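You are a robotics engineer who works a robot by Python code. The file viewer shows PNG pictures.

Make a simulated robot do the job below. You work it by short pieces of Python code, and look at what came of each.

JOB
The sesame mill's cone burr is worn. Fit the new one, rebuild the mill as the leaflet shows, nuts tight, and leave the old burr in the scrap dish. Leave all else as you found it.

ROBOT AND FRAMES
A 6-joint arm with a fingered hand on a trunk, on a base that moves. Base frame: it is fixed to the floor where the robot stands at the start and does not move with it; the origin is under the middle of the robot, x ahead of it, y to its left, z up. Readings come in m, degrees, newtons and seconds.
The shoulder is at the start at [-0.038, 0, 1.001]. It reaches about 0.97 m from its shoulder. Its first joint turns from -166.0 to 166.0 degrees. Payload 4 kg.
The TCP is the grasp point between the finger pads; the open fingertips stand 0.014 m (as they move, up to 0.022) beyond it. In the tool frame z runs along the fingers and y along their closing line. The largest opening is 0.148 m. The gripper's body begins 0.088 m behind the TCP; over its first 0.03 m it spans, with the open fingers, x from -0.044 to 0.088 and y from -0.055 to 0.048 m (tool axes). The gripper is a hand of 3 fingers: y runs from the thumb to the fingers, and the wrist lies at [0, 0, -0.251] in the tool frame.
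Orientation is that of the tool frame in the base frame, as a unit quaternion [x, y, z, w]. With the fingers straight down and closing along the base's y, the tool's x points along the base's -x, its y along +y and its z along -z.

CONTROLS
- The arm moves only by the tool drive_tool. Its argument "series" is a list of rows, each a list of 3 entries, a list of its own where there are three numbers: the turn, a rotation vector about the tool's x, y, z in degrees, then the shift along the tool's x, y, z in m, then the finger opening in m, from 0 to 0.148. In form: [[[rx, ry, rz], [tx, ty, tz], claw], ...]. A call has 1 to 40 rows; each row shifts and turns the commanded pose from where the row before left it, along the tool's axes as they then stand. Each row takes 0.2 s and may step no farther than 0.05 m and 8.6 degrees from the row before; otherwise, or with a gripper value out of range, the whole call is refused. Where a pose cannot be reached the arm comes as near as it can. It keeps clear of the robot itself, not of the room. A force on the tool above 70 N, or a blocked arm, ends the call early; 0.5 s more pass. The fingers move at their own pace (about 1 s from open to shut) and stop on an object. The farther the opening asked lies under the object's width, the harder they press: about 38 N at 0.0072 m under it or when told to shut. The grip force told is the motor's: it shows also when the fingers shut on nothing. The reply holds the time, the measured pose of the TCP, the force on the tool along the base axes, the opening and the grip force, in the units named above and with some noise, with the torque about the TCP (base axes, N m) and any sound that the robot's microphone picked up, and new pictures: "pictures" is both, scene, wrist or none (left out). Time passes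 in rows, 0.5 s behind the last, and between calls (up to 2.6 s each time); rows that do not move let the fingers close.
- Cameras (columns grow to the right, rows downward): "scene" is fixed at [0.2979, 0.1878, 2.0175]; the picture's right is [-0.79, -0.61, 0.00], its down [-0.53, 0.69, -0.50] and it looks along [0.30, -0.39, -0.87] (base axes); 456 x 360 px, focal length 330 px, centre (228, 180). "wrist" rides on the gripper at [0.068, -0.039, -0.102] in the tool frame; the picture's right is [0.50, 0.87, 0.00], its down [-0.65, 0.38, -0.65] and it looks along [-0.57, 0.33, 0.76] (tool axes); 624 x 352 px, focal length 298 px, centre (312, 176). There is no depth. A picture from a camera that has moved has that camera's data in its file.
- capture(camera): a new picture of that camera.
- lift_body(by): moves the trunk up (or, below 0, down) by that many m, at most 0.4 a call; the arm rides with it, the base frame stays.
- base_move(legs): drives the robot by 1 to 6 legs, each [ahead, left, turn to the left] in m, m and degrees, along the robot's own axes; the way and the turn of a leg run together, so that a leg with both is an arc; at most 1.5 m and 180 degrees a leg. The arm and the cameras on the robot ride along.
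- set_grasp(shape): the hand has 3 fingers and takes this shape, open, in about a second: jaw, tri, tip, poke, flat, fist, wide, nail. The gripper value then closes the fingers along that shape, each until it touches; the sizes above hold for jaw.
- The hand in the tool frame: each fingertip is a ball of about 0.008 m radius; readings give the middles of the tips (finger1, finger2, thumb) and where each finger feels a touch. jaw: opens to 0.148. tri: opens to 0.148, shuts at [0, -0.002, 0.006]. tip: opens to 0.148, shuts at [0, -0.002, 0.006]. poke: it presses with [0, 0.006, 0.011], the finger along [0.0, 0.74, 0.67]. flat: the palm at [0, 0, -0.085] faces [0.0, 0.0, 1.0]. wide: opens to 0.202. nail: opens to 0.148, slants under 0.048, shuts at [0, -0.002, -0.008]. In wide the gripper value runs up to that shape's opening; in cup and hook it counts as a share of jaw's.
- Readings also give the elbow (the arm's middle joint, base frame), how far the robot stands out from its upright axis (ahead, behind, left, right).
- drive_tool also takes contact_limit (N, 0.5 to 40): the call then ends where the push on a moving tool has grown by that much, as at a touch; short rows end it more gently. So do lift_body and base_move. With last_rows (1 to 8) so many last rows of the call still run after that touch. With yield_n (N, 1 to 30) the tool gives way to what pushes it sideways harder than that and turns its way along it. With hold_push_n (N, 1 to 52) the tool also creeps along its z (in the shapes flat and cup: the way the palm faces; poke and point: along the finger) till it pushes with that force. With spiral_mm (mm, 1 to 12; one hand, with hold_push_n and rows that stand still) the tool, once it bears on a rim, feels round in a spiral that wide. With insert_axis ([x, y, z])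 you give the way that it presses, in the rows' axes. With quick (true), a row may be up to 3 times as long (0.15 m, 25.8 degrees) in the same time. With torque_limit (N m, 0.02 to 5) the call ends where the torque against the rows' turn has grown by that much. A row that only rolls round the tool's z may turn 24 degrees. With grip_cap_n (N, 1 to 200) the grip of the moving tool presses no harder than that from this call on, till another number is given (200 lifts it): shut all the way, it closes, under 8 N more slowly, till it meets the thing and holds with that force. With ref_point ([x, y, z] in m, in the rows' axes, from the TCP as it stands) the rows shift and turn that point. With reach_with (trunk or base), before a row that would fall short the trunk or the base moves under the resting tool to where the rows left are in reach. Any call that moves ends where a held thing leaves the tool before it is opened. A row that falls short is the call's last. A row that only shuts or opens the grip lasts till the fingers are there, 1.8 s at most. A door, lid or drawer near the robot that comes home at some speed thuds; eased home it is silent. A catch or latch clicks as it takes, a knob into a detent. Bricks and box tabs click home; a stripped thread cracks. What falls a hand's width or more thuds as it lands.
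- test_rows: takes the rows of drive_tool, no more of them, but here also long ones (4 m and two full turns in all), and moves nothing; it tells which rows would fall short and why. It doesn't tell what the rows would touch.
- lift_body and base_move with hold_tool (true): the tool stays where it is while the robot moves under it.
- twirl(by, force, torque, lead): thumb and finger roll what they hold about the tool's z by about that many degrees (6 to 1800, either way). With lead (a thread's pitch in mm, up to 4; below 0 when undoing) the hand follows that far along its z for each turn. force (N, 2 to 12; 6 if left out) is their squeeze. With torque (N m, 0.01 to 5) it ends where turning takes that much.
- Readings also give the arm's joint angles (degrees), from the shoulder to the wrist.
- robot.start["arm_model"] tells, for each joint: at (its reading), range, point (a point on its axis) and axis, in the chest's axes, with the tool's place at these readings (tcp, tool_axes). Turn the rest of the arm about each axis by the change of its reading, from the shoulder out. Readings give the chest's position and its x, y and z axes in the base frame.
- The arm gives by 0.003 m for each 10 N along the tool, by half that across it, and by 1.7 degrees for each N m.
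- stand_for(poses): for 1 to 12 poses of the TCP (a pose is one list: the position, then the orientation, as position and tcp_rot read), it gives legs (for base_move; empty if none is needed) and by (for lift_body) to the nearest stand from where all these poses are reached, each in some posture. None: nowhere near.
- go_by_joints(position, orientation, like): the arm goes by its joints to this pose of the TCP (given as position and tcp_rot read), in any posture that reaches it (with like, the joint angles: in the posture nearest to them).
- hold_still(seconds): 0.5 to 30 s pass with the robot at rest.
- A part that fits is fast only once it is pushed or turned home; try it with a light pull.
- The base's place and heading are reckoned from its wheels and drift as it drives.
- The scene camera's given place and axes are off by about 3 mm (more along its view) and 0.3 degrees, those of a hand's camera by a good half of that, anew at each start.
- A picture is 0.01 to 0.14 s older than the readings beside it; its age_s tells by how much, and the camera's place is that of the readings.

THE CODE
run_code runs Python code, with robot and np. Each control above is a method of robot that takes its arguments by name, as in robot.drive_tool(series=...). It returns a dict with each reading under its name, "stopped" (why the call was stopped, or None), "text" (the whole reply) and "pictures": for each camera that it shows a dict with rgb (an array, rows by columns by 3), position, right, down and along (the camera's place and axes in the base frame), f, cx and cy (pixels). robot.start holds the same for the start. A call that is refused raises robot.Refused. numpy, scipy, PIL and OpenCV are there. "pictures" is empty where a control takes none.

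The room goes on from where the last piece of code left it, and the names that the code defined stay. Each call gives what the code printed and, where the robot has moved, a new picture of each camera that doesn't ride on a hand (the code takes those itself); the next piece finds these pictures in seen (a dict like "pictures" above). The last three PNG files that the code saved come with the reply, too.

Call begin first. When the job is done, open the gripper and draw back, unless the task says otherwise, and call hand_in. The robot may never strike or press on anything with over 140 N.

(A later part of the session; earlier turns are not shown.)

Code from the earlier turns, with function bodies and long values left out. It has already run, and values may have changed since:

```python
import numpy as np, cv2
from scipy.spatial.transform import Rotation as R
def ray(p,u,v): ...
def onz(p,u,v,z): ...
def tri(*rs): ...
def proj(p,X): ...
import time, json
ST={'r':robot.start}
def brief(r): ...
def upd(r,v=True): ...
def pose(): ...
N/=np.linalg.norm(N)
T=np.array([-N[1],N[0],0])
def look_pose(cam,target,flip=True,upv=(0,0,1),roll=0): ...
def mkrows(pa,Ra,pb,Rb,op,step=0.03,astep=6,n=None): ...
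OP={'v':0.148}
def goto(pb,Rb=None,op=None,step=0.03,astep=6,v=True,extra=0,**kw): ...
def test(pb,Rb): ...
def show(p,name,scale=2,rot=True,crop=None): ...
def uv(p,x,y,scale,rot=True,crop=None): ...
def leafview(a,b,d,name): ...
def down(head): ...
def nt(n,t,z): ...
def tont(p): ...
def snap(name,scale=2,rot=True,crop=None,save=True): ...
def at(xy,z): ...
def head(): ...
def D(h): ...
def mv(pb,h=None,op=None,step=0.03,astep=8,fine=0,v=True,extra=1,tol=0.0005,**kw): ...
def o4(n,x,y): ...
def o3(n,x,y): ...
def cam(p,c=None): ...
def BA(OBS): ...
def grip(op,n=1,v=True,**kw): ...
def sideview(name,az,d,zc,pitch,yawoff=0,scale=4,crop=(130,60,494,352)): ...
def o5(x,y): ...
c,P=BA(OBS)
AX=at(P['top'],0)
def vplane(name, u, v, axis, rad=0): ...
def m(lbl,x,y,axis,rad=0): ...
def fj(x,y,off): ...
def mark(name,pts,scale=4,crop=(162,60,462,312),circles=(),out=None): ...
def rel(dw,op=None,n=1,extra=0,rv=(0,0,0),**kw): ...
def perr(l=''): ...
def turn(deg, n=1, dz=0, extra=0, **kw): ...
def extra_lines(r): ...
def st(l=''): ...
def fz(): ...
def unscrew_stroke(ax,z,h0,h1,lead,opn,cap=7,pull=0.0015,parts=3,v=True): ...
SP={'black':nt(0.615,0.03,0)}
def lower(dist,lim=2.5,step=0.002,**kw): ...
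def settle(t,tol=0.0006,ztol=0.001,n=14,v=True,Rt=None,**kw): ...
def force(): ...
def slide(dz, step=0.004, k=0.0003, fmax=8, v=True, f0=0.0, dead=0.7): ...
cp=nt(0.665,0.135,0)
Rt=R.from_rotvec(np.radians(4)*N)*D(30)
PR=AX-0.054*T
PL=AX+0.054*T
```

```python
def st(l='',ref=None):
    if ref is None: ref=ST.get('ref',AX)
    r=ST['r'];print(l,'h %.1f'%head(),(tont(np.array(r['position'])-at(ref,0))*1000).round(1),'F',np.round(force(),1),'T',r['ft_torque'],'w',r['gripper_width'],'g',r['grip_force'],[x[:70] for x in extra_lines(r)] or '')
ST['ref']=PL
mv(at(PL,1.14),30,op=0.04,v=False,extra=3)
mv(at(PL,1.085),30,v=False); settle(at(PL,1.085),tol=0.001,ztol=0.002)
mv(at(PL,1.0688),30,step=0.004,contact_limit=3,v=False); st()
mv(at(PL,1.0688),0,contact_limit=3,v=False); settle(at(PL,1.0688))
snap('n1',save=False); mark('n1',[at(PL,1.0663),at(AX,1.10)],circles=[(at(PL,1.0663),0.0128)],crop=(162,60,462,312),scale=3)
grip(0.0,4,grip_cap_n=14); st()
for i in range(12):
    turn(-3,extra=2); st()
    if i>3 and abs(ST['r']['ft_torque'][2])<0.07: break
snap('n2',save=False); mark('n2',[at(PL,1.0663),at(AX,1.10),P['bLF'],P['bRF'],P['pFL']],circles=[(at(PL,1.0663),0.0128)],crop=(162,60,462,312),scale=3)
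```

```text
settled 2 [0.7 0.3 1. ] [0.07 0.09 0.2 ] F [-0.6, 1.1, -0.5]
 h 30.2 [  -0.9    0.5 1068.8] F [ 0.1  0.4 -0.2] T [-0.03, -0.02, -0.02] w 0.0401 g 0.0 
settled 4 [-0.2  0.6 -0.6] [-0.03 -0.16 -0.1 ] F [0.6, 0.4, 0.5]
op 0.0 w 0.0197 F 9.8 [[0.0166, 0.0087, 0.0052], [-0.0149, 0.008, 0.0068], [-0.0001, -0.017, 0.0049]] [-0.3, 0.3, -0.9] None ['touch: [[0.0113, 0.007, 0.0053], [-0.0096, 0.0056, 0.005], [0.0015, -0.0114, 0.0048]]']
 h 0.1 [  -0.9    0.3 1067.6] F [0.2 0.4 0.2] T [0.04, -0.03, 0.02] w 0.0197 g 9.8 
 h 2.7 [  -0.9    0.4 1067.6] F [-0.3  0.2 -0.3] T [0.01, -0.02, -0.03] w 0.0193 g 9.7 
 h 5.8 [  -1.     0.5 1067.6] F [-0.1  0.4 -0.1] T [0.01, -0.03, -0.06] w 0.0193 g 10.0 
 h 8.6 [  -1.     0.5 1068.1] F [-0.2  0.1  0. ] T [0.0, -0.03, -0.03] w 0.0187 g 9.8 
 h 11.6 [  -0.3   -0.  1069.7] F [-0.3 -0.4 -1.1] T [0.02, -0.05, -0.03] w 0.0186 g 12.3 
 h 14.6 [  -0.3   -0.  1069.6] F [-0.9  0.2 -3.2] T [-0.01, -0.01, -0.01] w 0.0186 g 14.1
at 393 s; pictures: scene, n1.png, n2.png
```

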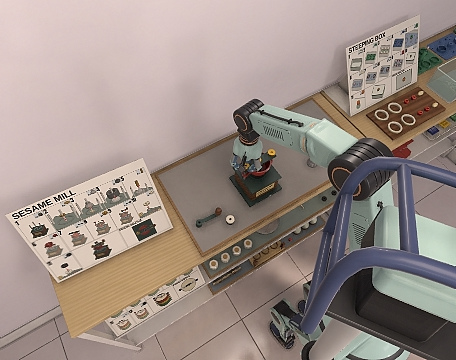

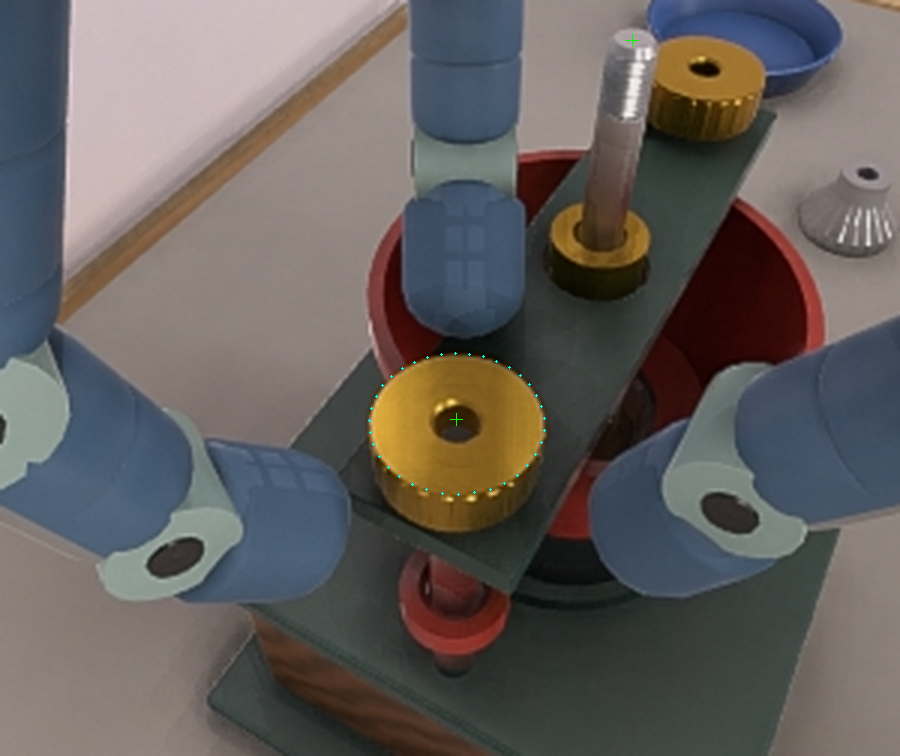

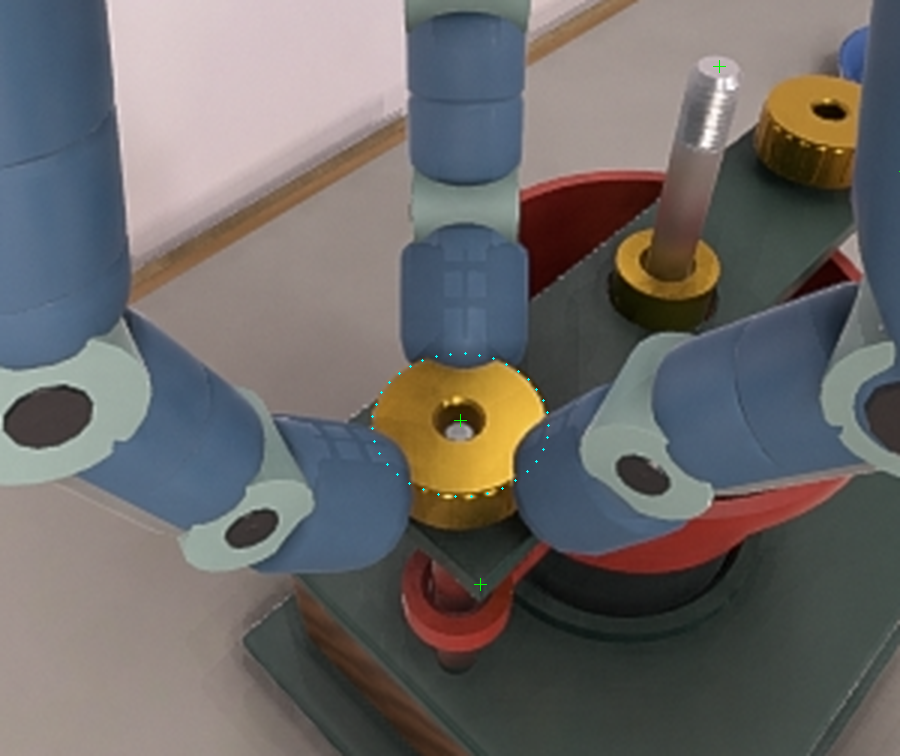

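```python
rel(np.array([0,0,-0.0008]),extra=2)
for i in range(8):
    turn(-6,extra=2); st()
    if abs(ST['r']['ft_torque'][2])>0.45 or np.linalg.norm(force())>10: break
print(ST['r']['fingertips'])
snap('n3',save=False); mark('n3',[at(PL,1.0663),at(AX,1.10),P['bLF'],P['bRF'],P['pFL']],circles=[(at(PL,1.0663),0.0128)],crop=(162,60,462,312),scale=3)
```

```text
h 20.9 [  -0.2   -0.4 1067.3] F [-0.  -0.2  0. ] T [0.0, -0.02, -0.03] w 0.019 g 10.7 
 h 26.9 [  -0.3   -0.6 1067.4] F [ 0.3 -0.3  1.2] T [0.02, -0.01, -0.02] w 0.019 g 9.7 
 h 32.9 [  -0.4   -0.7 1067. ] F [ 0.  -0.5  2.5] T [0.02, -0.02, 0.0] w 0.0191 g 14.3 
 h 38.8 [  -0.1   -0.5 1067.3] F [-1.  -1.5  0.9] T [0.01, -0.02, -0.01] w 0.0198 g 14.2 
 h 45.0 [  -0.    -0.8 1067.5] F [-0.2 -0.5  0.7] T [0.02, 0.0, -0.06] w 0.0191 g 10.6 
 h 50.8 [   0.    -0.9 1067.1] F [-0.1 -0.2  2.7] T [0.02, -0.02, -0.01] w 0.0191 g 14.3 
 h 56.8 [  -0.4   -2.  1068.8] F [ 0.6 -0.4  2. ] T [0.03, -0.02, -0.03] w 0.0193 g 14.1 
 h 62.9 [  -0.5   -1.9 1068.9] F [ 1.3 -1.5  0.6] T [0.03, 0.0, -0.03] w 0.0198 g 14.0 
[[0.0163, 0.0101, 0.0052], [-0.0148, 0.0096, 0.0065], [0.0007, -0.0162, 0.006]]
at 401 s; pictures: scene, n3.png
```

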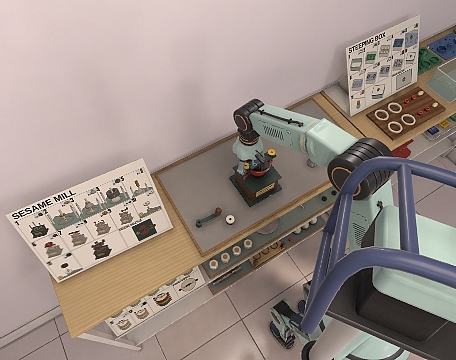

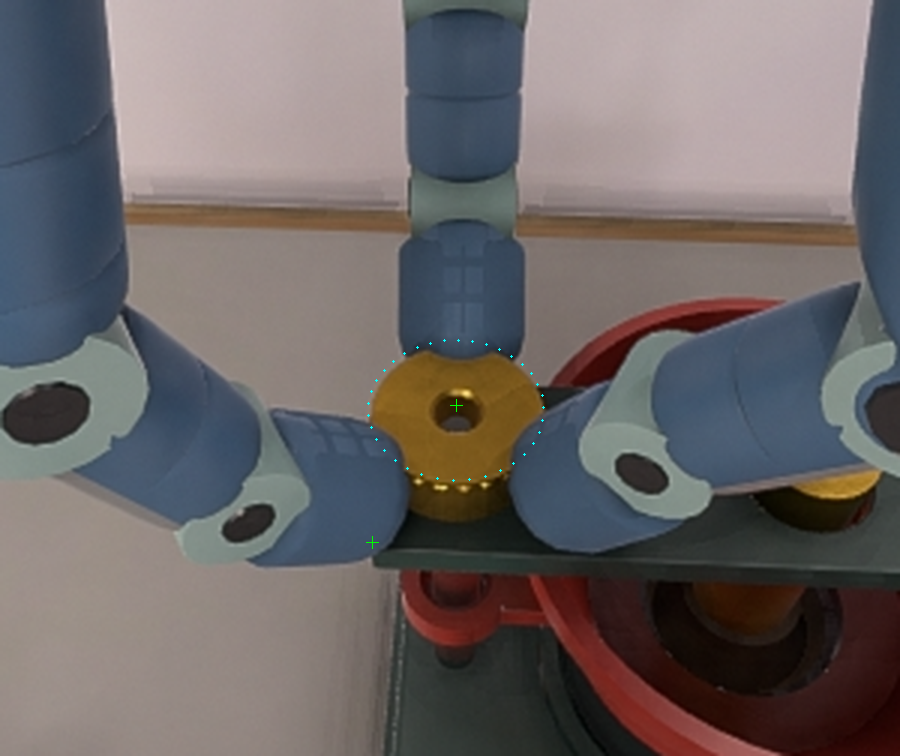

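```python
def stroke_off(ax,z,h0,h1,opn=0.036,cap=7,lead=0.001):
    grip(opn,1,v=False)
    r=mv(at(ax,z),h0,v=False,astep=8); settle(at(ax,z),tol=0.001,ztol=0.0009,n=4,v=False)
    if np.linalg.norm(force())>3: st('unexpected'); return 'stop'
    grip(0.0,3,v=False,grip_cap_n=cap)
    d=h1-h0
    r=turn(-d,n=int(np.ceil(abs(d)/12)),dz=lead*d/360+0.0004,extra=3)
    if r['stopped'] or np.linalg.norm(force())>8: st('unexpected'); return 'stop'
    for k in range(4):
        if fz()<-1.8: st('on'); return 'on'
        rel(np.array([0,0,0.0013]),extra=3)
    st('end')
    return 'on' if fz()<-1.8 else 'free'
totL=63
t0=time.time()
for i in range(10):
    res=stroke_off(PL,1.0684+totL/360*0.001,-5,65); totL+=70
    if res!='on': break
print(res,totL,time.time()-t0)
snap('n4',save=False); mark('n4',[at(PL,1.0663),at(AX,1.10),P['bLF'],P['bRF'],P['pFL']],circles=[(at(PL,1.0663),0.0128)],crop=(162,60,462,312),scale=3)
```

```text
on h 65.4 [   0.4    2.3 1070.3] F [-1.8 -1.8 -3.1] T [-0.02, 0.03, -0.02] w 0.0186 g 7.3 
on h 65.0 [   0.5   -1.3 1068.7] F [-0.4  1.7 -2.2] T [0.03, 0.02, 0.01] w 0.0208 g 6.2 
on h 65.0 [  -0.8    0.5 1069.3] F [ 1.6 -2.2 -6. ] T [0.0, -0.05, -0.01] w 0.0182 g 6.8 
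on h 65.0 [   1.     1.2 1069.7] F [-1.8 -0.4 -3. ] T [-0.02, 0.05, 0.0] w 0.0194 g 6.7 
on h 65.2 [  -0.4   -0.9 1070.1] F [ 1.6 -2.1 -3. ] T [-0.01, -0.01, -0.06] w 0.0212 g 7.6 
on h 65.0 [   1.3   -0.9 1071.5] F [-0.5  0.6 -5.8] T [0.0, 0.0, -0.04] w 0.021 g 7.4 
on h 65.1 [   1.1   -2.3 1070.1] F [ 2.3  0.4 -3. ] T [0.01, 0.0, -0.06] w 0.0193 g 7.3 
on h 64.8 [   0.3    0.4 1071.2] F [ 0.8 -1.1 -2. ] T [-0.05, 0.04, -0.03] w 0.021 g 6.4 
on h 64.9 [   0.7    0.9 1070.6] F [ 0.2 -2.9 -1.9] T [-0.06, -0.04, -0.01] w 0.0213 g 7.2 
on h 64.8 [   0.5   -0.4 1071.2] F [ 0.6  0.4 -3.1] T [0.03, 0.0, -0.06] w 0.0202 g 7.1 
on 763 166.27285051345825
at 502 s; pictures: scene, n4.png
```

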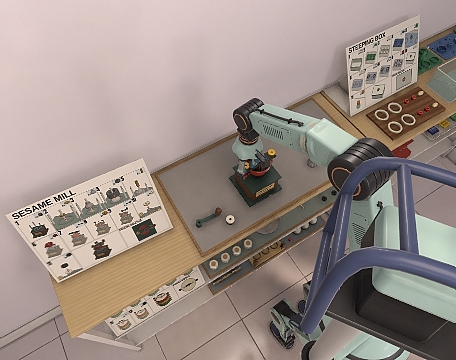

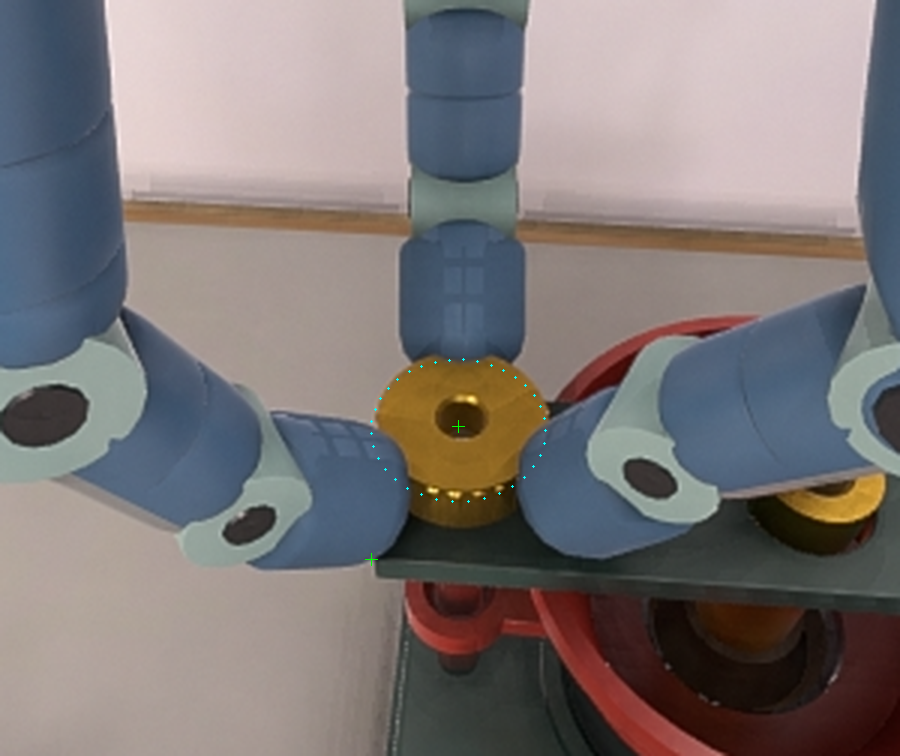

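```python
for i in range(12):
    res=stroke_off(PL,1.0684+totL/360*0.001,-5,65); totL+=70
    if res!='on': break
print(res,totL)
snap('n5',save=False); mark('n5',[at(PL,1.0663),at(AX,1.10),P['bLF'],P['bRF'],P['pFL']],circles=[(at(PL,1.0663),0.0128)],crop=(162,60,462,312),scale=3)
```

```text
on h 65.2 [   1.5    1.  1071.2] F [ 0.8 -1.7 -2.6] T [-0.04, -0.01, 0.01] w 0.0209 g 7.4 
on h 64.9 [   1.8   -0.1 1070.6] F [-0.4  0.1 -3.2] T [-0.04, 0.0, -0.02] w 0.0201 g 6.7 
on h 65.1 [   0.8   -0.9 1071.4] F [ 2.6  1.4 -3.4] T [0.02, 0.03, 0.0] w 0.0199 g 7.6 
on h 65.3 [   0.     0.3 1072.2] F [ 2.1 -2.2 -3.2] T [-0.03, -0.02, -0.03] w 0.0207 g 6.5 
on h 64.9 [  -0.8    0.2 1072.7] F [ 2.2 -0.6 -4.4] T [0.02, 0.01, -0.03] w 0.0226 g 6.9 
on h 65.2 [  -0.5    0.8 1072.7] F [ 0.8  0.6 -4.2] T [0.02, 0.02, -0.05] w 0.0228 g 7.3 
on h 65.5 [   0.9    0.1 1072.3] F [ 2.2  1.5 -2. ] T [0.01, -0.02, -0.02] w 0.0207 g 6.9 
on h 65.0 [   0.1   -1.1 1073.8] F [ 0.8  0.8 -2. ] T [0.03, -0.04, -0.04] w 0.0215 g 7.2 
on h 64.8 [  -0.1   -0.8 1072.4] F [ 0.8 -1.  -3.4] T [0.05, -0.01, 0.03] w 0.0232 g 6.8 
on h 65.1 [   0.7   -1.3 1072.3] F [-0.3 -1.2 -4.5] T [-0.01, 0.0, -0.01] w 0.0179 g 6.7 
end h 64.9 [   0.2    2.1 1077.5] F [-0.1  0.3 -0.4] T [0.02, -0.02, 0.0] w 0.0203 g 7.3 
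free 1533
at 608 s; pictures: scene, n5.png
```

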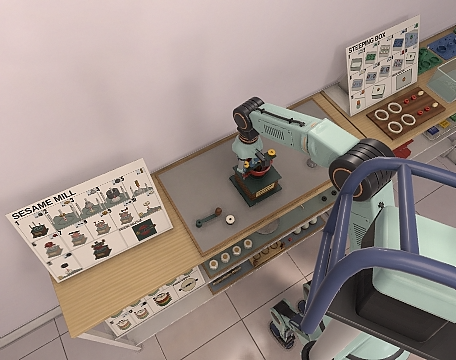

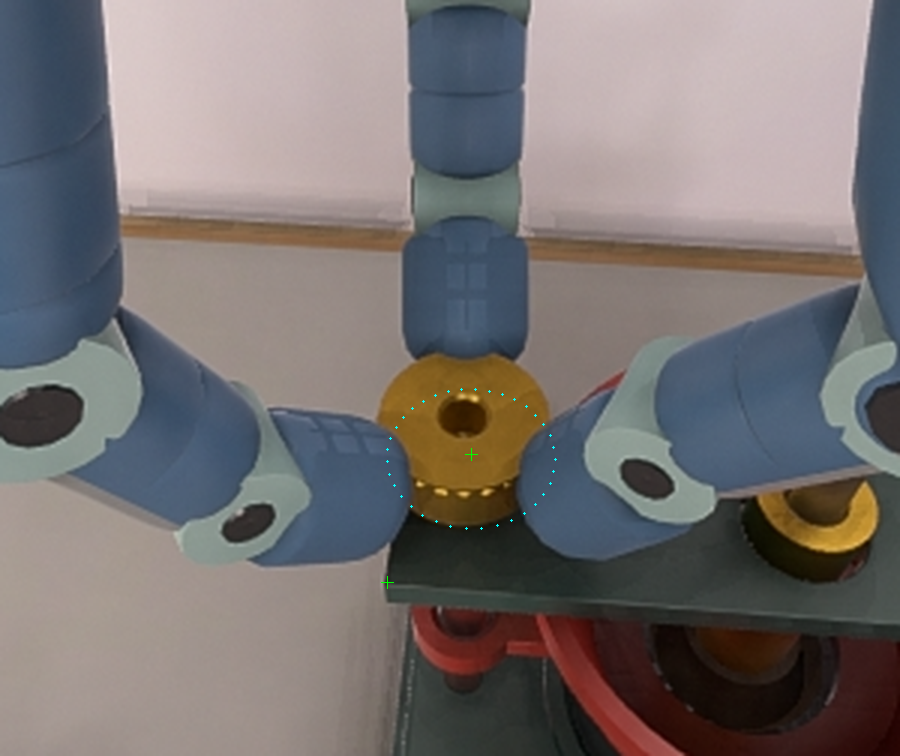

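```python
mv(at(PL,1.095),45,step=0.005,v=False); mv(at(PL,1.14),60,v=False,extra=3)
snap('n6',4,crop=(212,130,512,352))
q=nt(0.76,0.122,0)
mv(at(q,1.14),60,v=False); mv(at(q,0.925),60); settle(at(q,0.92),tol=0.001,ztol=0.002)
lower(0.022,lim=2,step=0.0015)
upd(robot.hold_still(seconds=0.5),False); st()
SP['nutL']=pose()[0].copy()
if ST['r']['position'][2]<0.907:
    grip(0.04,2,v=False)
    mv(at(SP['nutL'],0.95),60,v=False,extra=3)
snap('n7',save=False); mark('n7',[at(SP['nutL'],0.9025)],circles=[(at(SP['nutL'],0.9025),0.0128)],crop=(162,130,462,352),scale=3)
```

```text
clock=615.1 | position=[0.7518, -0.1515, 0.9245] | contact_force=[-0.2, -0.1, 0.0] | ft_torque=[0.02, 0.03, 0.0] | gripper_width=0.0201 | grip_force=6.7 | stopped= None
  err mm [-2.6  1.1 -0.5] deg 0.36 J [-25.2, 45.0, 0.0, 68.6, -3.7, 59.9, -32.1]
settled 2 [-0.6  0.8 -0.1] [-0.1   0.05  0.01] F [0.5, -0.1, -0.4]
lower h 60.0 [ 58.8 202.7 903.2] F [-0.7 -0.5  1.2] T [0.02, -0.01, 0.01] w 0.0213 g 6.6 ['stopped in row 13: the force on the tool changed by as much as was ask']
 h 60.0 [ 58.9 202.8 903.5] F [-0.3  0.1  0.6] T [0.0, -0.01, -0.02] w 0.0198 g 6.5
at 622 s; pictures: scene, n6.png, n7.png
```

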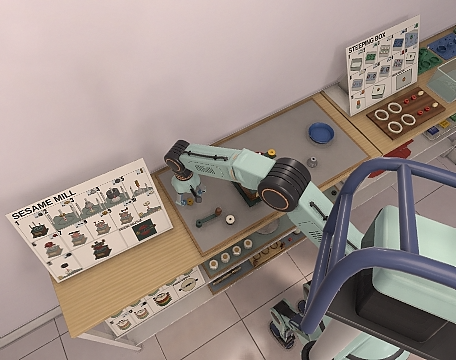

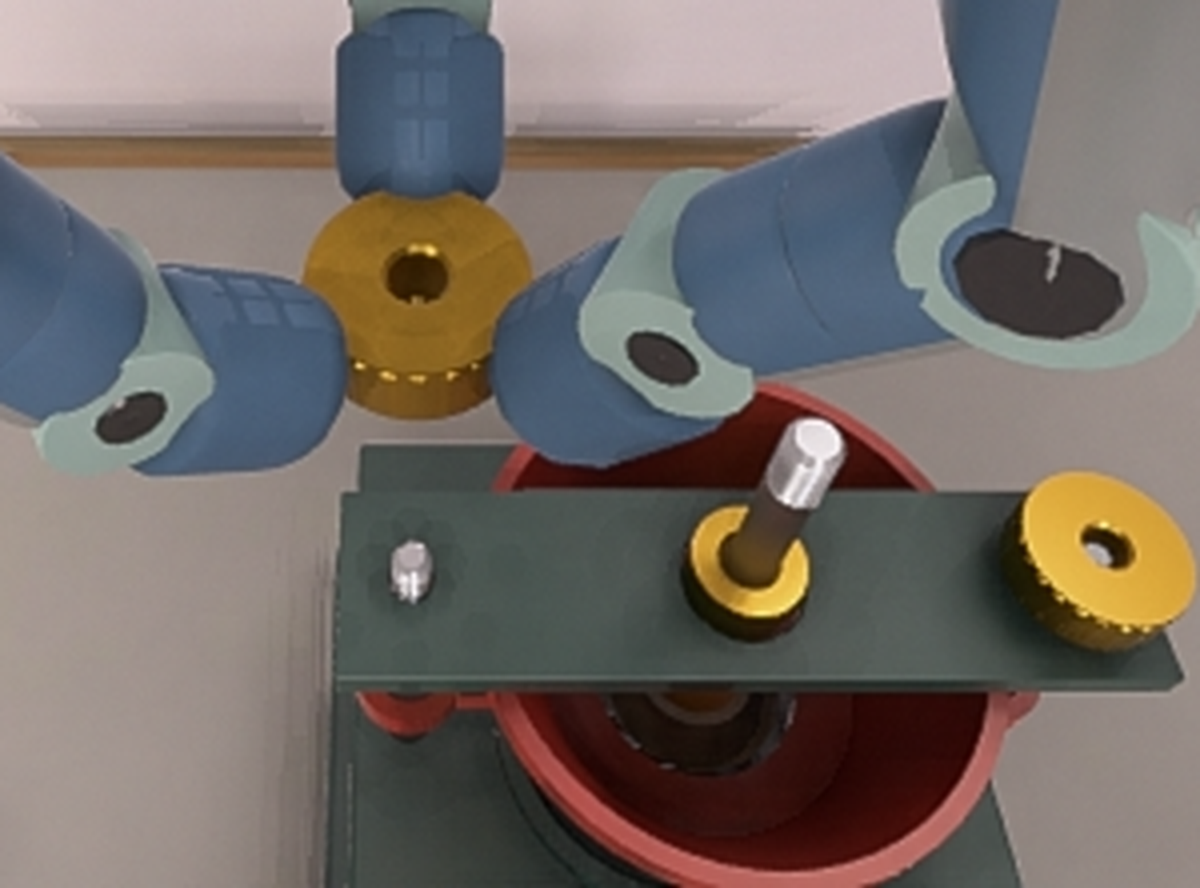

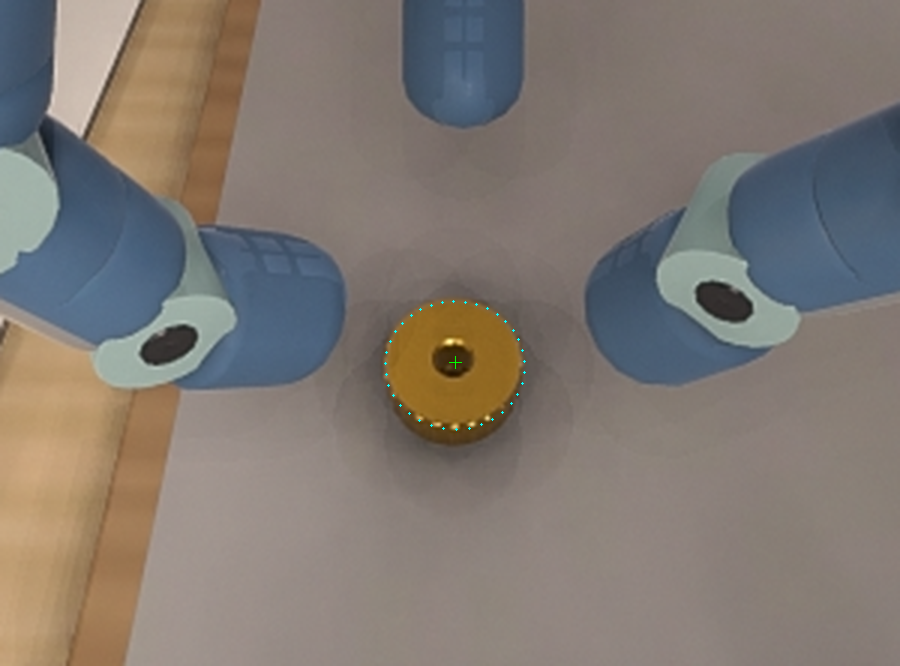

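```python
ST['ref']=PR
mv(at(SP['nutL'],1.14),60,v=False)
mv(at(PR,1.14),90,op=0.04,v=False,extra=2)
mv(at(PR,1.085),90,v=False); settle(at(PR,1.085),tol=0.001,ztol=0.002)
mv(at(PR,1.0682),90,step=0.004,contact_limit=3,v=False); st()
mv(at(PR,1.0682),57,contact_limit=3,v=False); settle(at(PR,1.0682))
snap('r1',save=False); mark('r1',[at(PR,1.0663),at(AX,1.10)],circles=[(at(PR,1.0663),0.0128)],crop=(162,60,462,312),scale=3)
grip(0.0,6,grip_cap_n=12); st()
for i in range(14):
    turn(-2.5,extra=1); st()
    if abs(ST['r']['ft_torque'][2])>0.45 or np.linalg.norm(force())>10: break
```

```text
settled 4 [ 0.2  0.  -0.1] [-0.06 -0.34 -0.05] F [0.6, 0.2, 0.3]
 h 89.9 [  -0.7   -1.7 1068.2] F [-0.1 -0.7  0.4] T [0.04, -0.01, -0.01] w 0.0397 g 0.1 
settled 5 [0.6 0.2 1.1] [-0.1   0.05 -0.07] F [0.2, -0.9, -0.5]
op 0.0 w 0.0179 F 12.5 [[0.0139, 0.008, 0.0043], [-0.0147, 0.009, 0.0064], [-0.0002, -0.0168, 0.0056]] [-3.4, -0.4, -0.5] None ['touch: [[0.0097, 0.0054, 0.0046], [-0.0119, 0.0061, 0.0056], [-0.0013, -0.0124, 0.006]]']
 h 57.0 [   0.3    0.  1068.5] F [-0.9 -0.3  0.1] T [-0.04, 0.02, 0.0] w 0.0179 g 12.5 
 h 59.1 [   0.5   -0.2 1068.5] F [-1.9  2.1 -0.3] T [-0.02, 0.01, -0.03] w 0.0179 g 12.4 
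 h 61.8 [   0.5   -0.3 1068.4] F [-2.5  1.4  0.3] T [-0.01, 0.02, -0.06] w 0.0178 g 12.1 
 h 64.1 [   0.5   -0.3 1068.5] F [-3.2  2.   0.3] T [0.01, 0.06, -0.02] w 0.018 g 11.7 
 h 66.6 [   0.2   -0.4 1069.6] F [-0.8  2.9 -0.1] T [-0.01, 0.03, -0.02] w 0.018 g 11.6 
 h 69.2 [   0.1   -0.2 1069.6] F [-0.8  1.5 -0.2] T [-0.01, -0.05, 0.01] w 0.018 g 12.6 
 h 71.8 [   0.1   -0.2 1069.5] F [-0.1  0.7  0.3] T [-0.03, -0.02, -0.02] w 0.0182 g 12.1 
 h 74.1 [  -0.    -0.3 1069.5] F [0.7 2.  0.2] T [-0.02, -0.01, -0.07] w 0.0182 g 12.0 
 h 76.5 [  -0.2   -0.5 1069.5] F [2.  1.2 0.4] T [-0.02, -0.03, -0.08] w 0.0181 g 12.1 
 h 79.2 [   0.1   -0.5 1069.9] F [-0.4  2.   0.5] T [0.0, 0.01, -0.05] w 0.0181 g 12.6 
 h 81.6 [   0.    -0.5 1070. ] F [0.9 2.3 0.5] T [0.01, -0.01, 0.0] w 0.0181 g 12.1 
 h 84.1 [   0.3   -0.6 1069.8] F [-0.8  2.9  1.2] T [0.02, 0.0, -0.03] w 0.0181 g 12.0 
 h 86.5 [   0.3   -0.9 1069.7] F [-0.2  3.4 -0.1] T [0.01, -0.01, -0.04] w 0.0181 g 11.7 
 h 88.9 [   0.2   -0.7 1069.7] F [-0.6  1.3  0.6] T [-0.02, -0.01, -0.01] w 0.0179 g 12.3 
 h 91.4 [   0.3   -0.7 1069.8] F [-1.8  2.5  0.1] T [0.03, -0.03, -0.02] w 0.0175 g 12.3
at 647 s; pictures: scene, r1.png
```

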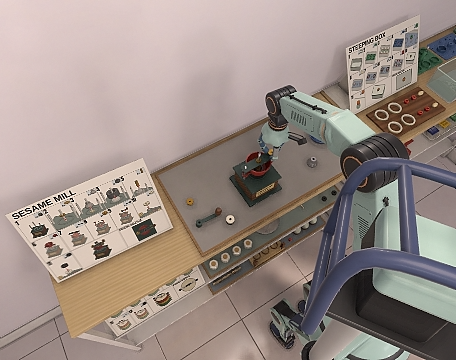

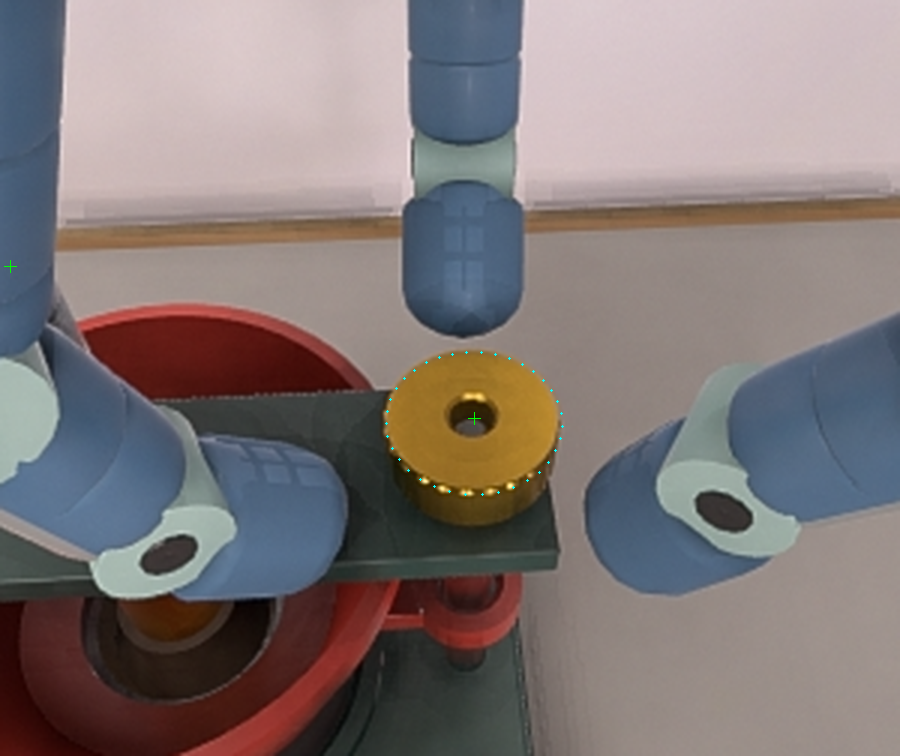

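```python
totR=35
for i in range(12):
    res=stroke_off(PR,1.0684+totR/360*0.001,55,125); totR+=70
    if res!='on': break
print(res,totR)
```

```text
on h 125.4 [  -0.1   -0.8 1069.5] F [-2.  -2.2 -1.8] T [0.0, 0.01, -0.02] w 0.0179 g 7.1 
on h 125.5 [  -0.2   -0.9 1069.1] F [ 2.9 -3.1 -2.8] T [0.0, 0.04, -0.02] w 0.0205 g 7.0 
on h 124.9 [   0.3   -0.1 1069.9] F [ 0.9 -1.4 -4.4] T [0.0, 0.0, -0.01] w 0.0192 g 6.9 
on h 125.3 [   1.1   -1.6 1071. ] F [ 2.9 -1.3 -3.3] T [0.0, -0.02, -0.05] w 0.0193 g 7.2 
on h 125.1 [   0.3    0.8 1071.3] F [ 3.  -1.1 -2. ] T [-0.02, 0.0, 0.01] w 0.0184 g 6.8 
on h 125.5 [   1.6   -1.4 1069.5] F [ 4.1  0.4 -2.4] T [-0.03, -0.04, -0.02] w 0.0178 g 7.1 
on h 125.1 [  -0.2   -0.2 1070.3] F [ 1.7 -2.  -2. ] T [-0.06, 0.0, -0.05] w 0.0201 g 7.0 
on h 125.1 [   0.3    0.2 1070.9] F [ 0.3 -0.6 -2.9] T [0.02, 0.0, 0.01] w 0.0195 g 7.4 
on h 125.5 [   0.7    0.8 1071.4] F [ 3.6 -0.7 -3.7] T [0.0, -0.01, 0.01] w 0.0191 g 7.6 
on h 125.1 [  -0.9   -0.3 1070.9] F [ 0.5 -1.4 -2.7] T [-0.06, -0.01, -0.02] w 0.0194 g 6.9 
on h 125.0 [  -0.6    0.9 1072.1] F [-0.9  0.  -3.8] T [-0.01, -0.06, 0.03] w 0.0213 g 6.6 
on h 125.4 [   0.1    0.3 1070.6] F [ 2.8  1.9 -2. ] T [0.0, 0.0, -0.03] w 0.0214 g 6.9 
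on 875
at 767 s; pictures: scene
```

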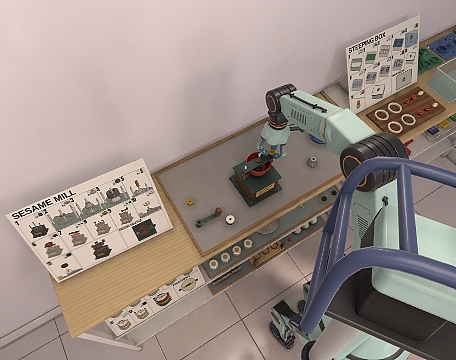

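```python
if res=='on':
  for i in range(12):
    res=stroke_off(PR,1.0684+totR/360*0.001,55,125); totR+=70
    if res!='on': break
print(res,totR)
snap('r2',save=False); mark('r2',[at(PR,1.0663),at(AX,1.10)],circles=[(at(PR,1.0663),0.0128)],crop=(162,60,462,312),scale=3)
```

```text
on h 125.0 [   1.3   -0.8 1072.2] F [ 3.4 -0.7 -2. ] T [0.02, -0.07, -0.01] w 0.0183 g 6.9 
on h 125.1 [  -0.2    0.5 1072.1] F [ 3.  -0.1 -2.1] T [0.01, -0.02, 0.03] w 0.021 g 7.3 
on h 125.3 [   0.3   -1.  1072.5] F [ 1.5 -2.4 -3.9] T [-0.03, 0.0, -0.07] w 0.0188 g 7.3 
on h 125.0 [  -0.5    1.5 1071.7] F [ 2.8 -2.  -3.4] T [0.0, -0.02, -0.03] w 0.0221 g 6.8 
on h 125.1 [  -0.4   -0.7 1070.4] F [ 3.6 -0.3 -3. ] T [-0.02, -0.07, -0.04] w 0.0212 g 7.1 
on h 125.0 [   1.7    0.1 1071.1] F [ 0.9  1.  -3.8] T [0.02, 0.03, -0.02] w 0.0197 g 7.1 
on h 125.3 [   1.2    1.  1072.7] F [ 1.5 -1.6 -1.9] T [-0.02, 0.01, 0.03] w 0.0199 g 7.0 
on h 125.1 [   0.7   -0.5 1074. ] F [ 1.2 -2.9 -3.6] T [-0.02, 0.02, -0.02] w 0.0198 g 6.7 
end h 124.7 [   0.4    1.9 1078. ] F [ 0.1 -0.3 -0.5] T [-0.01, 0.02, -0.03] w 0.0205 g 6.9 
free 1505
at 865 s; pictures: scene, r2.png
```

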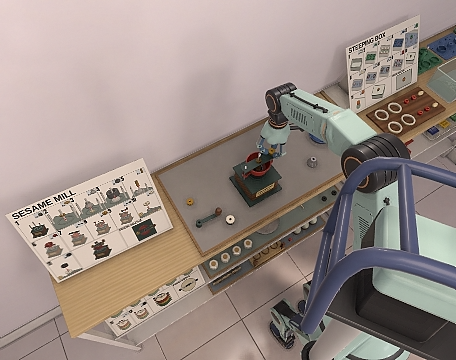

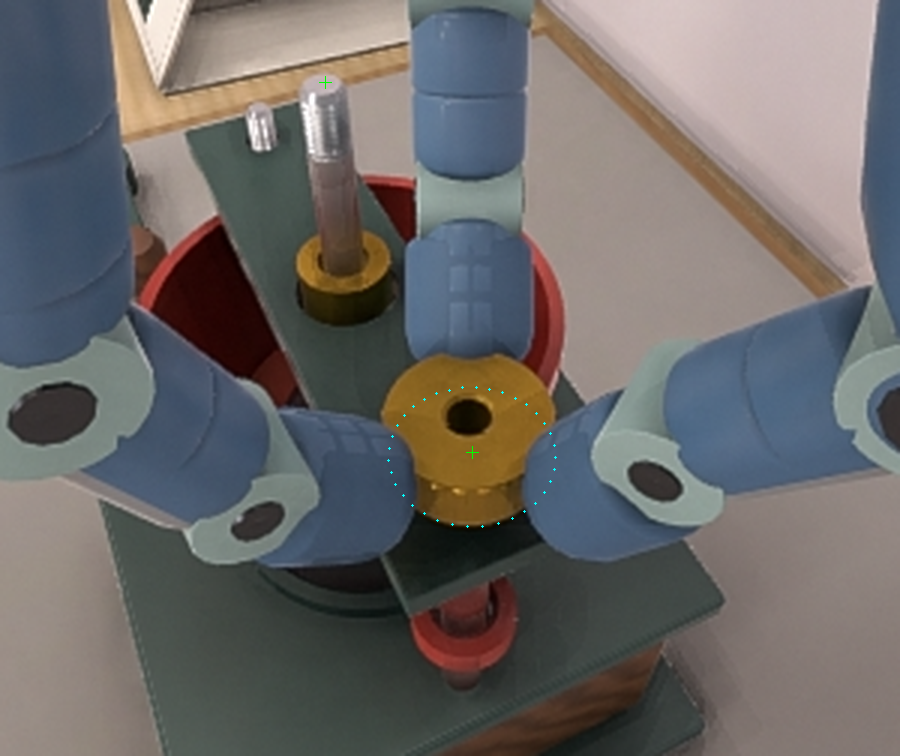

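```python
mv(at(PR,1.095),105,step=0.005,v=False); mv(at(PR,1.14),90,v=False); mv(at(PR,1.14),60,v=False)
q=SP['nutL']-0.106*T
mv(at(q,1.14),60,v=False); mv(at(q,1.0),60,v=False); mv(at(q,0.925),60,contact_limit=4); settle(at(q,0.92),tol=0.001,ztol=0.002)
lower(0.022,lim=2,step=0.0015)
upd(robot.hold_still(seconds=0.5),False); st()
SP['nutR']=pose()[0].copy()
if ST['r']['position'][2]<0.907:
    grip(0.04,2,v=False)
    mv(at(SP['nutR'],0.95),60,v=False,extra=3)
    snap('r3',save=False); mark('r3',[at(SP['nutR'],0.9025)],circles=[(at(SP['nutR'],0.9025),0.0128)],crop=(162,130,462,352),scale=3)
    mv(at(SP['nutR'],1.15),60,v=False)
    mv(at(AX,1.15),60,op=0.1,v=False,extra=4); ST['ref']=AX
    snap('br0',save=False); mark('br0',[at(PL,1.063),at(PR,1.063),at(AX,1.10),P['bLF'],P['bRF'],P['bLB'],P['bRB']],crop=(180,200,444,352),scale=5)
```

```text
clock=875.1 | position=[0.7136, -0.2525, 0.9273] | contact_force=[-0.3, -0.3, 0.0] | ft_torque=[-0.01, -0.03, 0.01] | gripper_width=0.0208 | grip_force=7.0 | stopped= None
  err mm [-3.9 -1.8  2.3] deg 0.11 J [-15.6, 38.3, 0.0, 80.8, -2.5, 53.4, -41.7]
settled 4 [-0.5 -0.1 -0.4] [-0.01  0.26  0.11] F [0.5, 0.3, -0.6]
lower h 59.9 [ 59.9 207.  904.5] F [0.7 0.1 0.9] T [0.02, -0.02, 0.0] w 0.0216 g 7.5 ['stopped in row 12: the force on the tool changed by as much as was ask']
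 h 59.9 [ 59.8 207.1 904.4] F [0.3 0.1 1. ] T [-0.01, 0.03, 0.02] w 0.0216 g 6.9
at 888 s; pictures: scene, r3.png, br0.png
```

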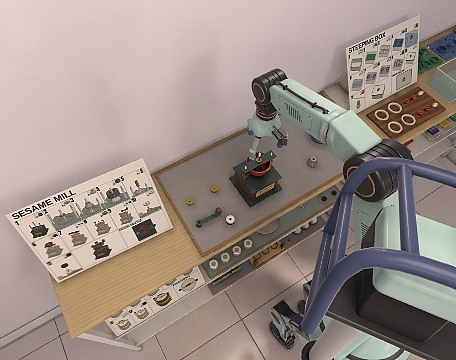

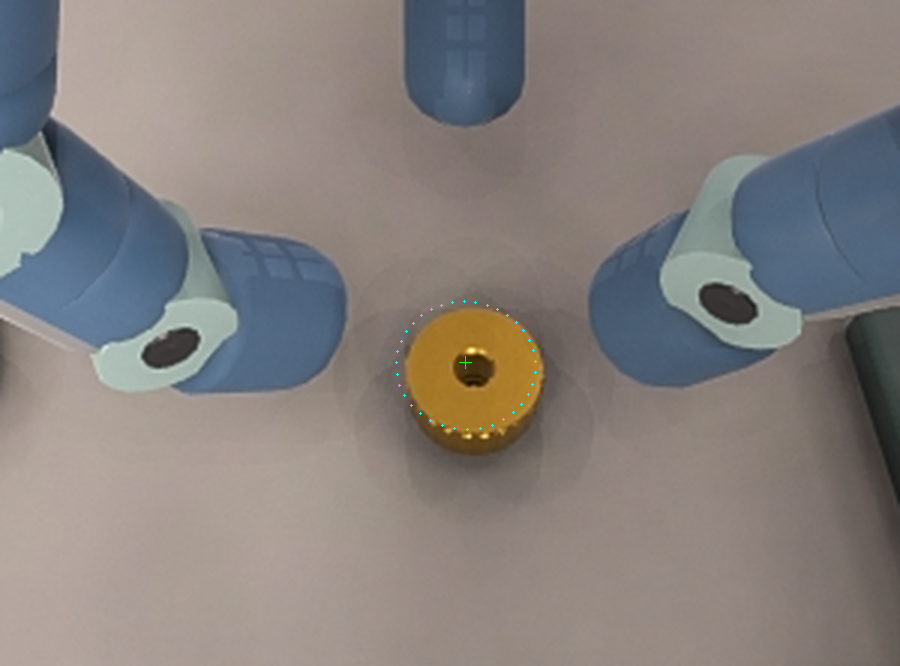

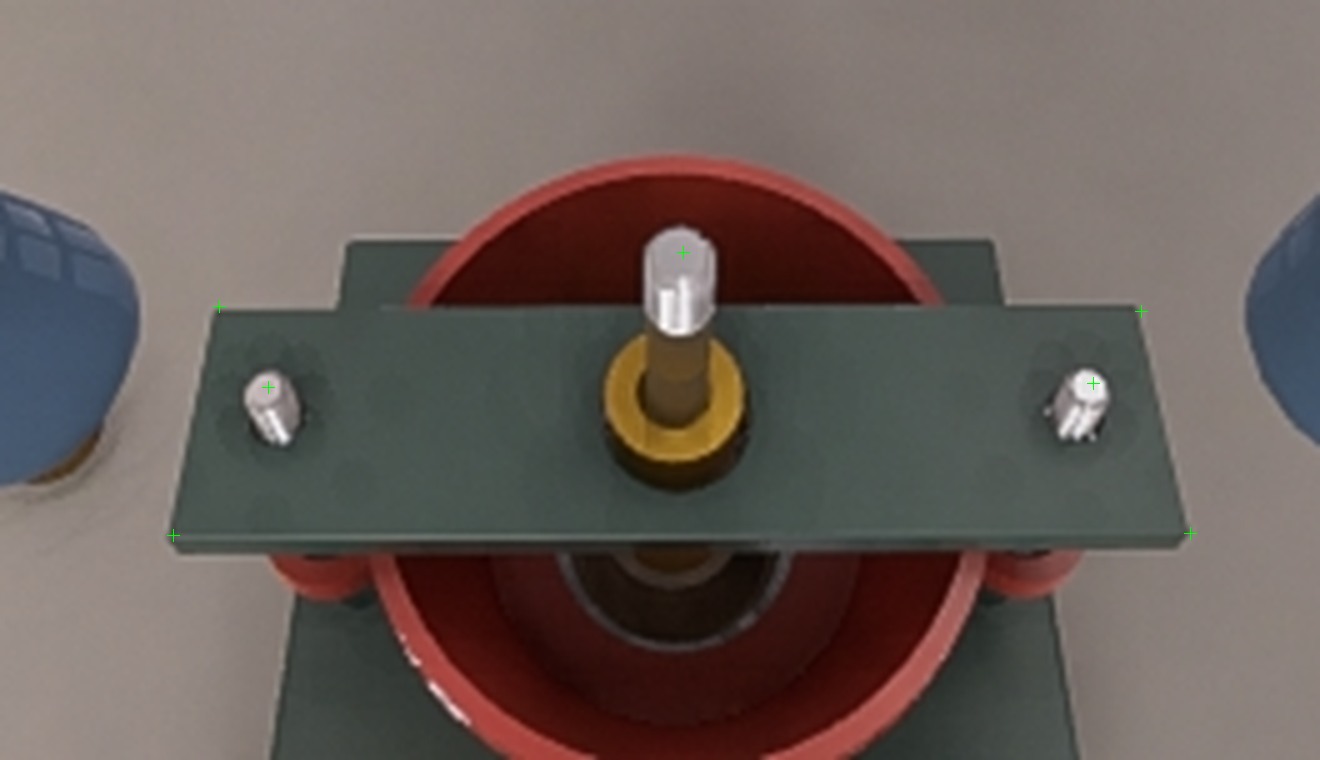

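```python
r=upd(robot.set_grasp(shape='jaw'),False); OP['v']=0.148
grip(0.053,3)
gb=AX+0.0085*N
mv(at(gb,1.15),0,v=False); mv(at(gb,1.075),0,v=False); settle(at(gb,1.075),tol=0.0007,ztol=0.002)
print(ST['r']['fingertips'])
lower(0.018,lim=2.5,step=0.0015); upd(robot.hold_still(seconds=0.5),False); st()
print(ST['r']['fingertips'],ST['r'].get('touch'))
snap('br1',3)
```

```text
op 0.053 w 0.0528 F 0.0 [[0.029, 0.0174, 0.0063], [-0.0303, 0.0168, 0.0059], [0.0004, -0.0337, 0.006]] [1.1, 0.0, -0.1] None []
settled 8 [0.4 0.3 1.9] [ 0.19  0.13 -0.03] F [-0.5, -0.1, -0.5]
[[0.0304, 0.0168, 0.0057], [-0.0303, 0.0168, 0.0059], [0.0004, -0.0337, 0.006]]
lower h 0.0 [   8.7    0.6 1061. ] F [-0.3 -0.1  1.1] T [-0.06, -0.04, -0.01] w 0.0529 g 0.2 ['stopped in row 11: the force on the tool changed by as much as was ask']
 h 0.0 [   8.6    0.5 1061.5] F [0.3 0.1 2.1] T [-0.08, -0.03, -0.01] w 0.0522 g 0.1 
[[0.0304, 0.0168, 0.0057], [-0.029, 0.0167, 0.0057], [0.0004, -0.0337, 0.006]] [None, [-0.0269, 0.0207, 0.0153], None]
at 904 s; pictures: scene, br1.png
```

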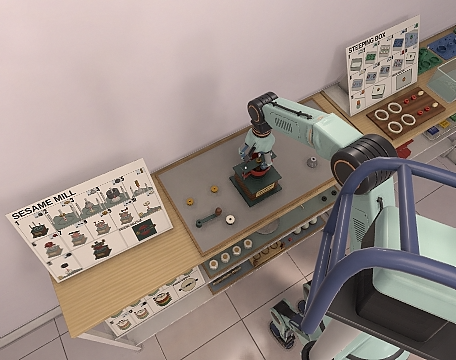

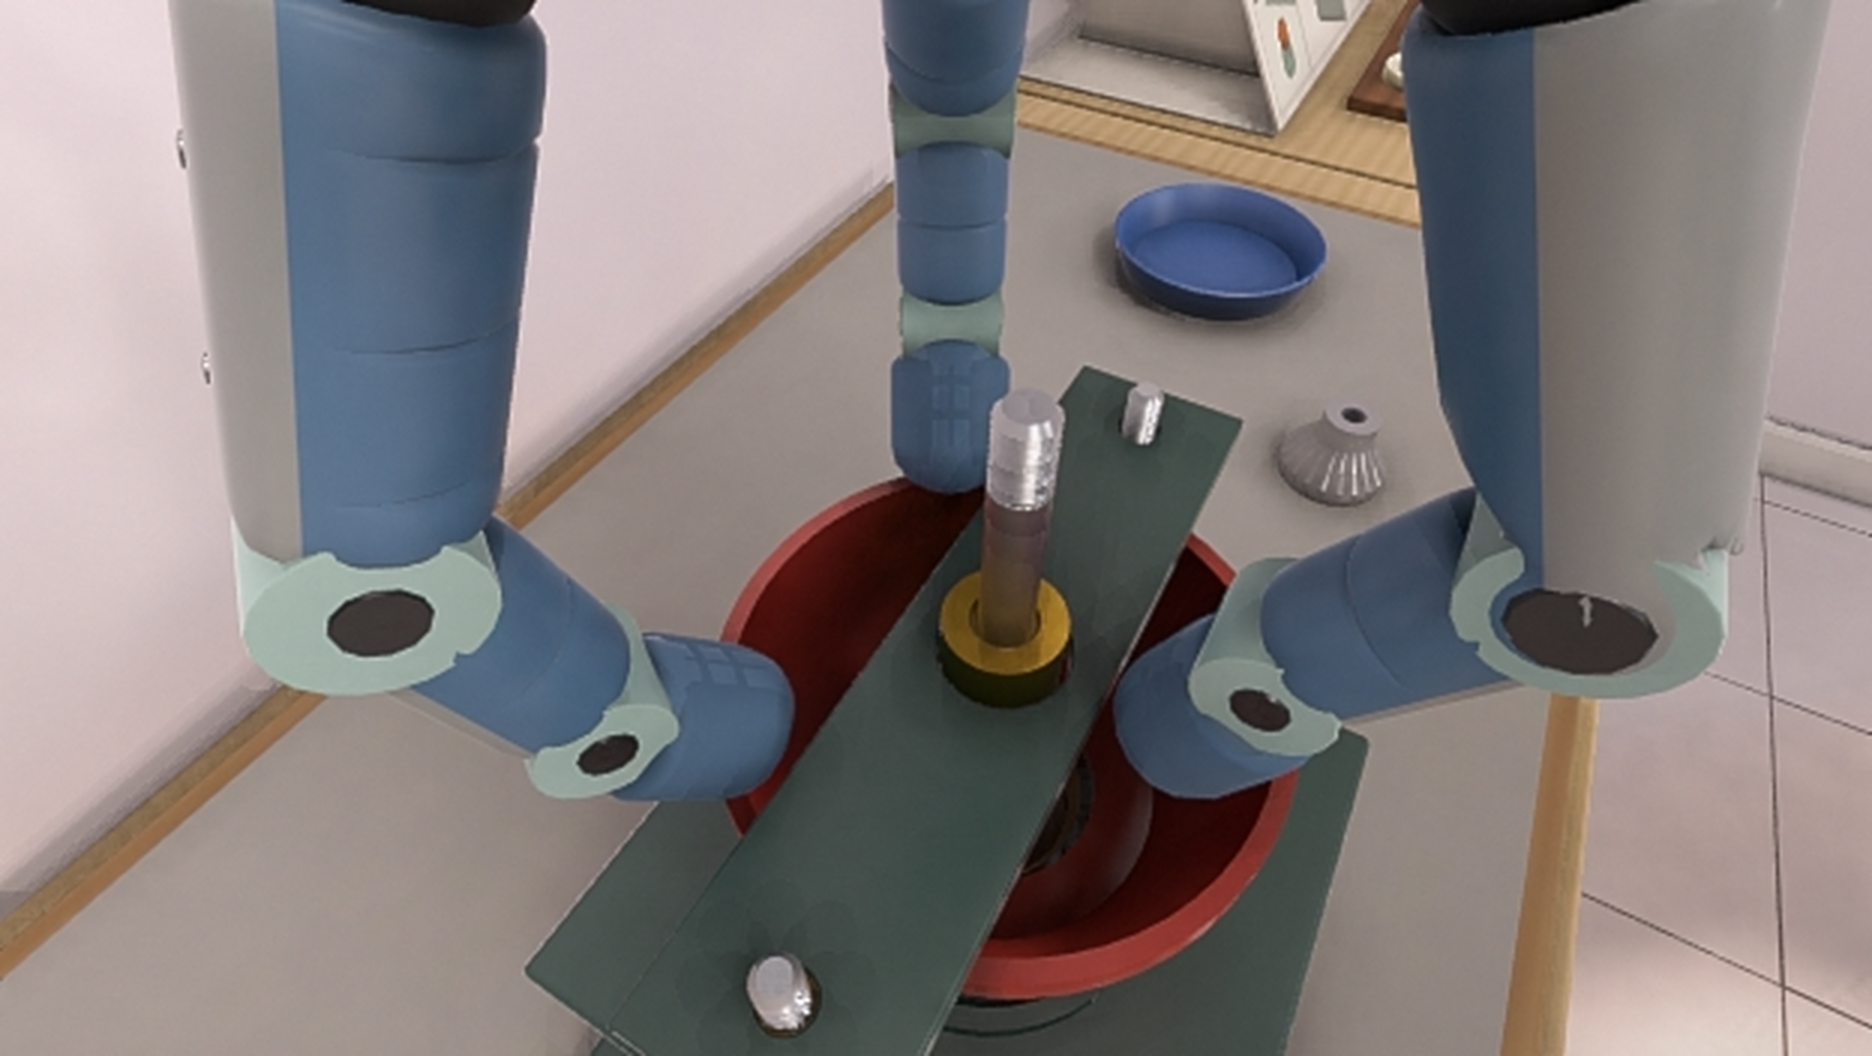

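```python
def tch(): print('   tips',ST['r']['fingertips'],'touch',ST['r'].get('touch'))
grip(0.046,3,v=False,grip_cap_n=6); st(); tch()
rel(-0.0007*N+[0,0,-0.002],extra=3); st(); tch()
rel(np.array([0,0,-0.002]),extra=3); st(); tch()
snap('br2',4,crop=(162,100,462,352))
```

```text
h 0.0 [   8.6    0.6 1060.9] F [-0.1 -0.   0.8] T [0.01, -0.04, -0.01] w 0.0464 g 0.0 
   tips [[0.0283, 0.0157, 0.006], [-0.0278, 0.0162, 0.0063], [0.0001, -0.0317, 0.0055]] touch None
 h 0.0 [   8.     0.9 1059.7] F [ 0.1 -0.3  0.6] T [-0.02, 0.0, 0.02] w 0.0459 g 0.0 
   tips [[0.0276, 0.016, 0.0062], [-0.0272, 0.0161, 0.0059], [0.0001, -0.0317, 0.0055]] touch [None, [-0.0283, 0.0136, 0.0101], None]
 h 0.0 [   8.3   -0.3 1057.8] F [-0.4  0.3  2.6] T [-0.08, 0.0, 0.05] w 0.0469 g 0.2 
   tips [[0.0252, 0.0157, 0.0058], [-0.0257, 0.0154, 0.0046], [0.0006, -0.0304, 0.0051]] touch [[0.0298, 0.0187, 0.0123], [-0.0278, 0.0165, 0.0115], [0.0004, -0.0236, 0.006]]
at 907 s; pictures: scene, br2.png
```

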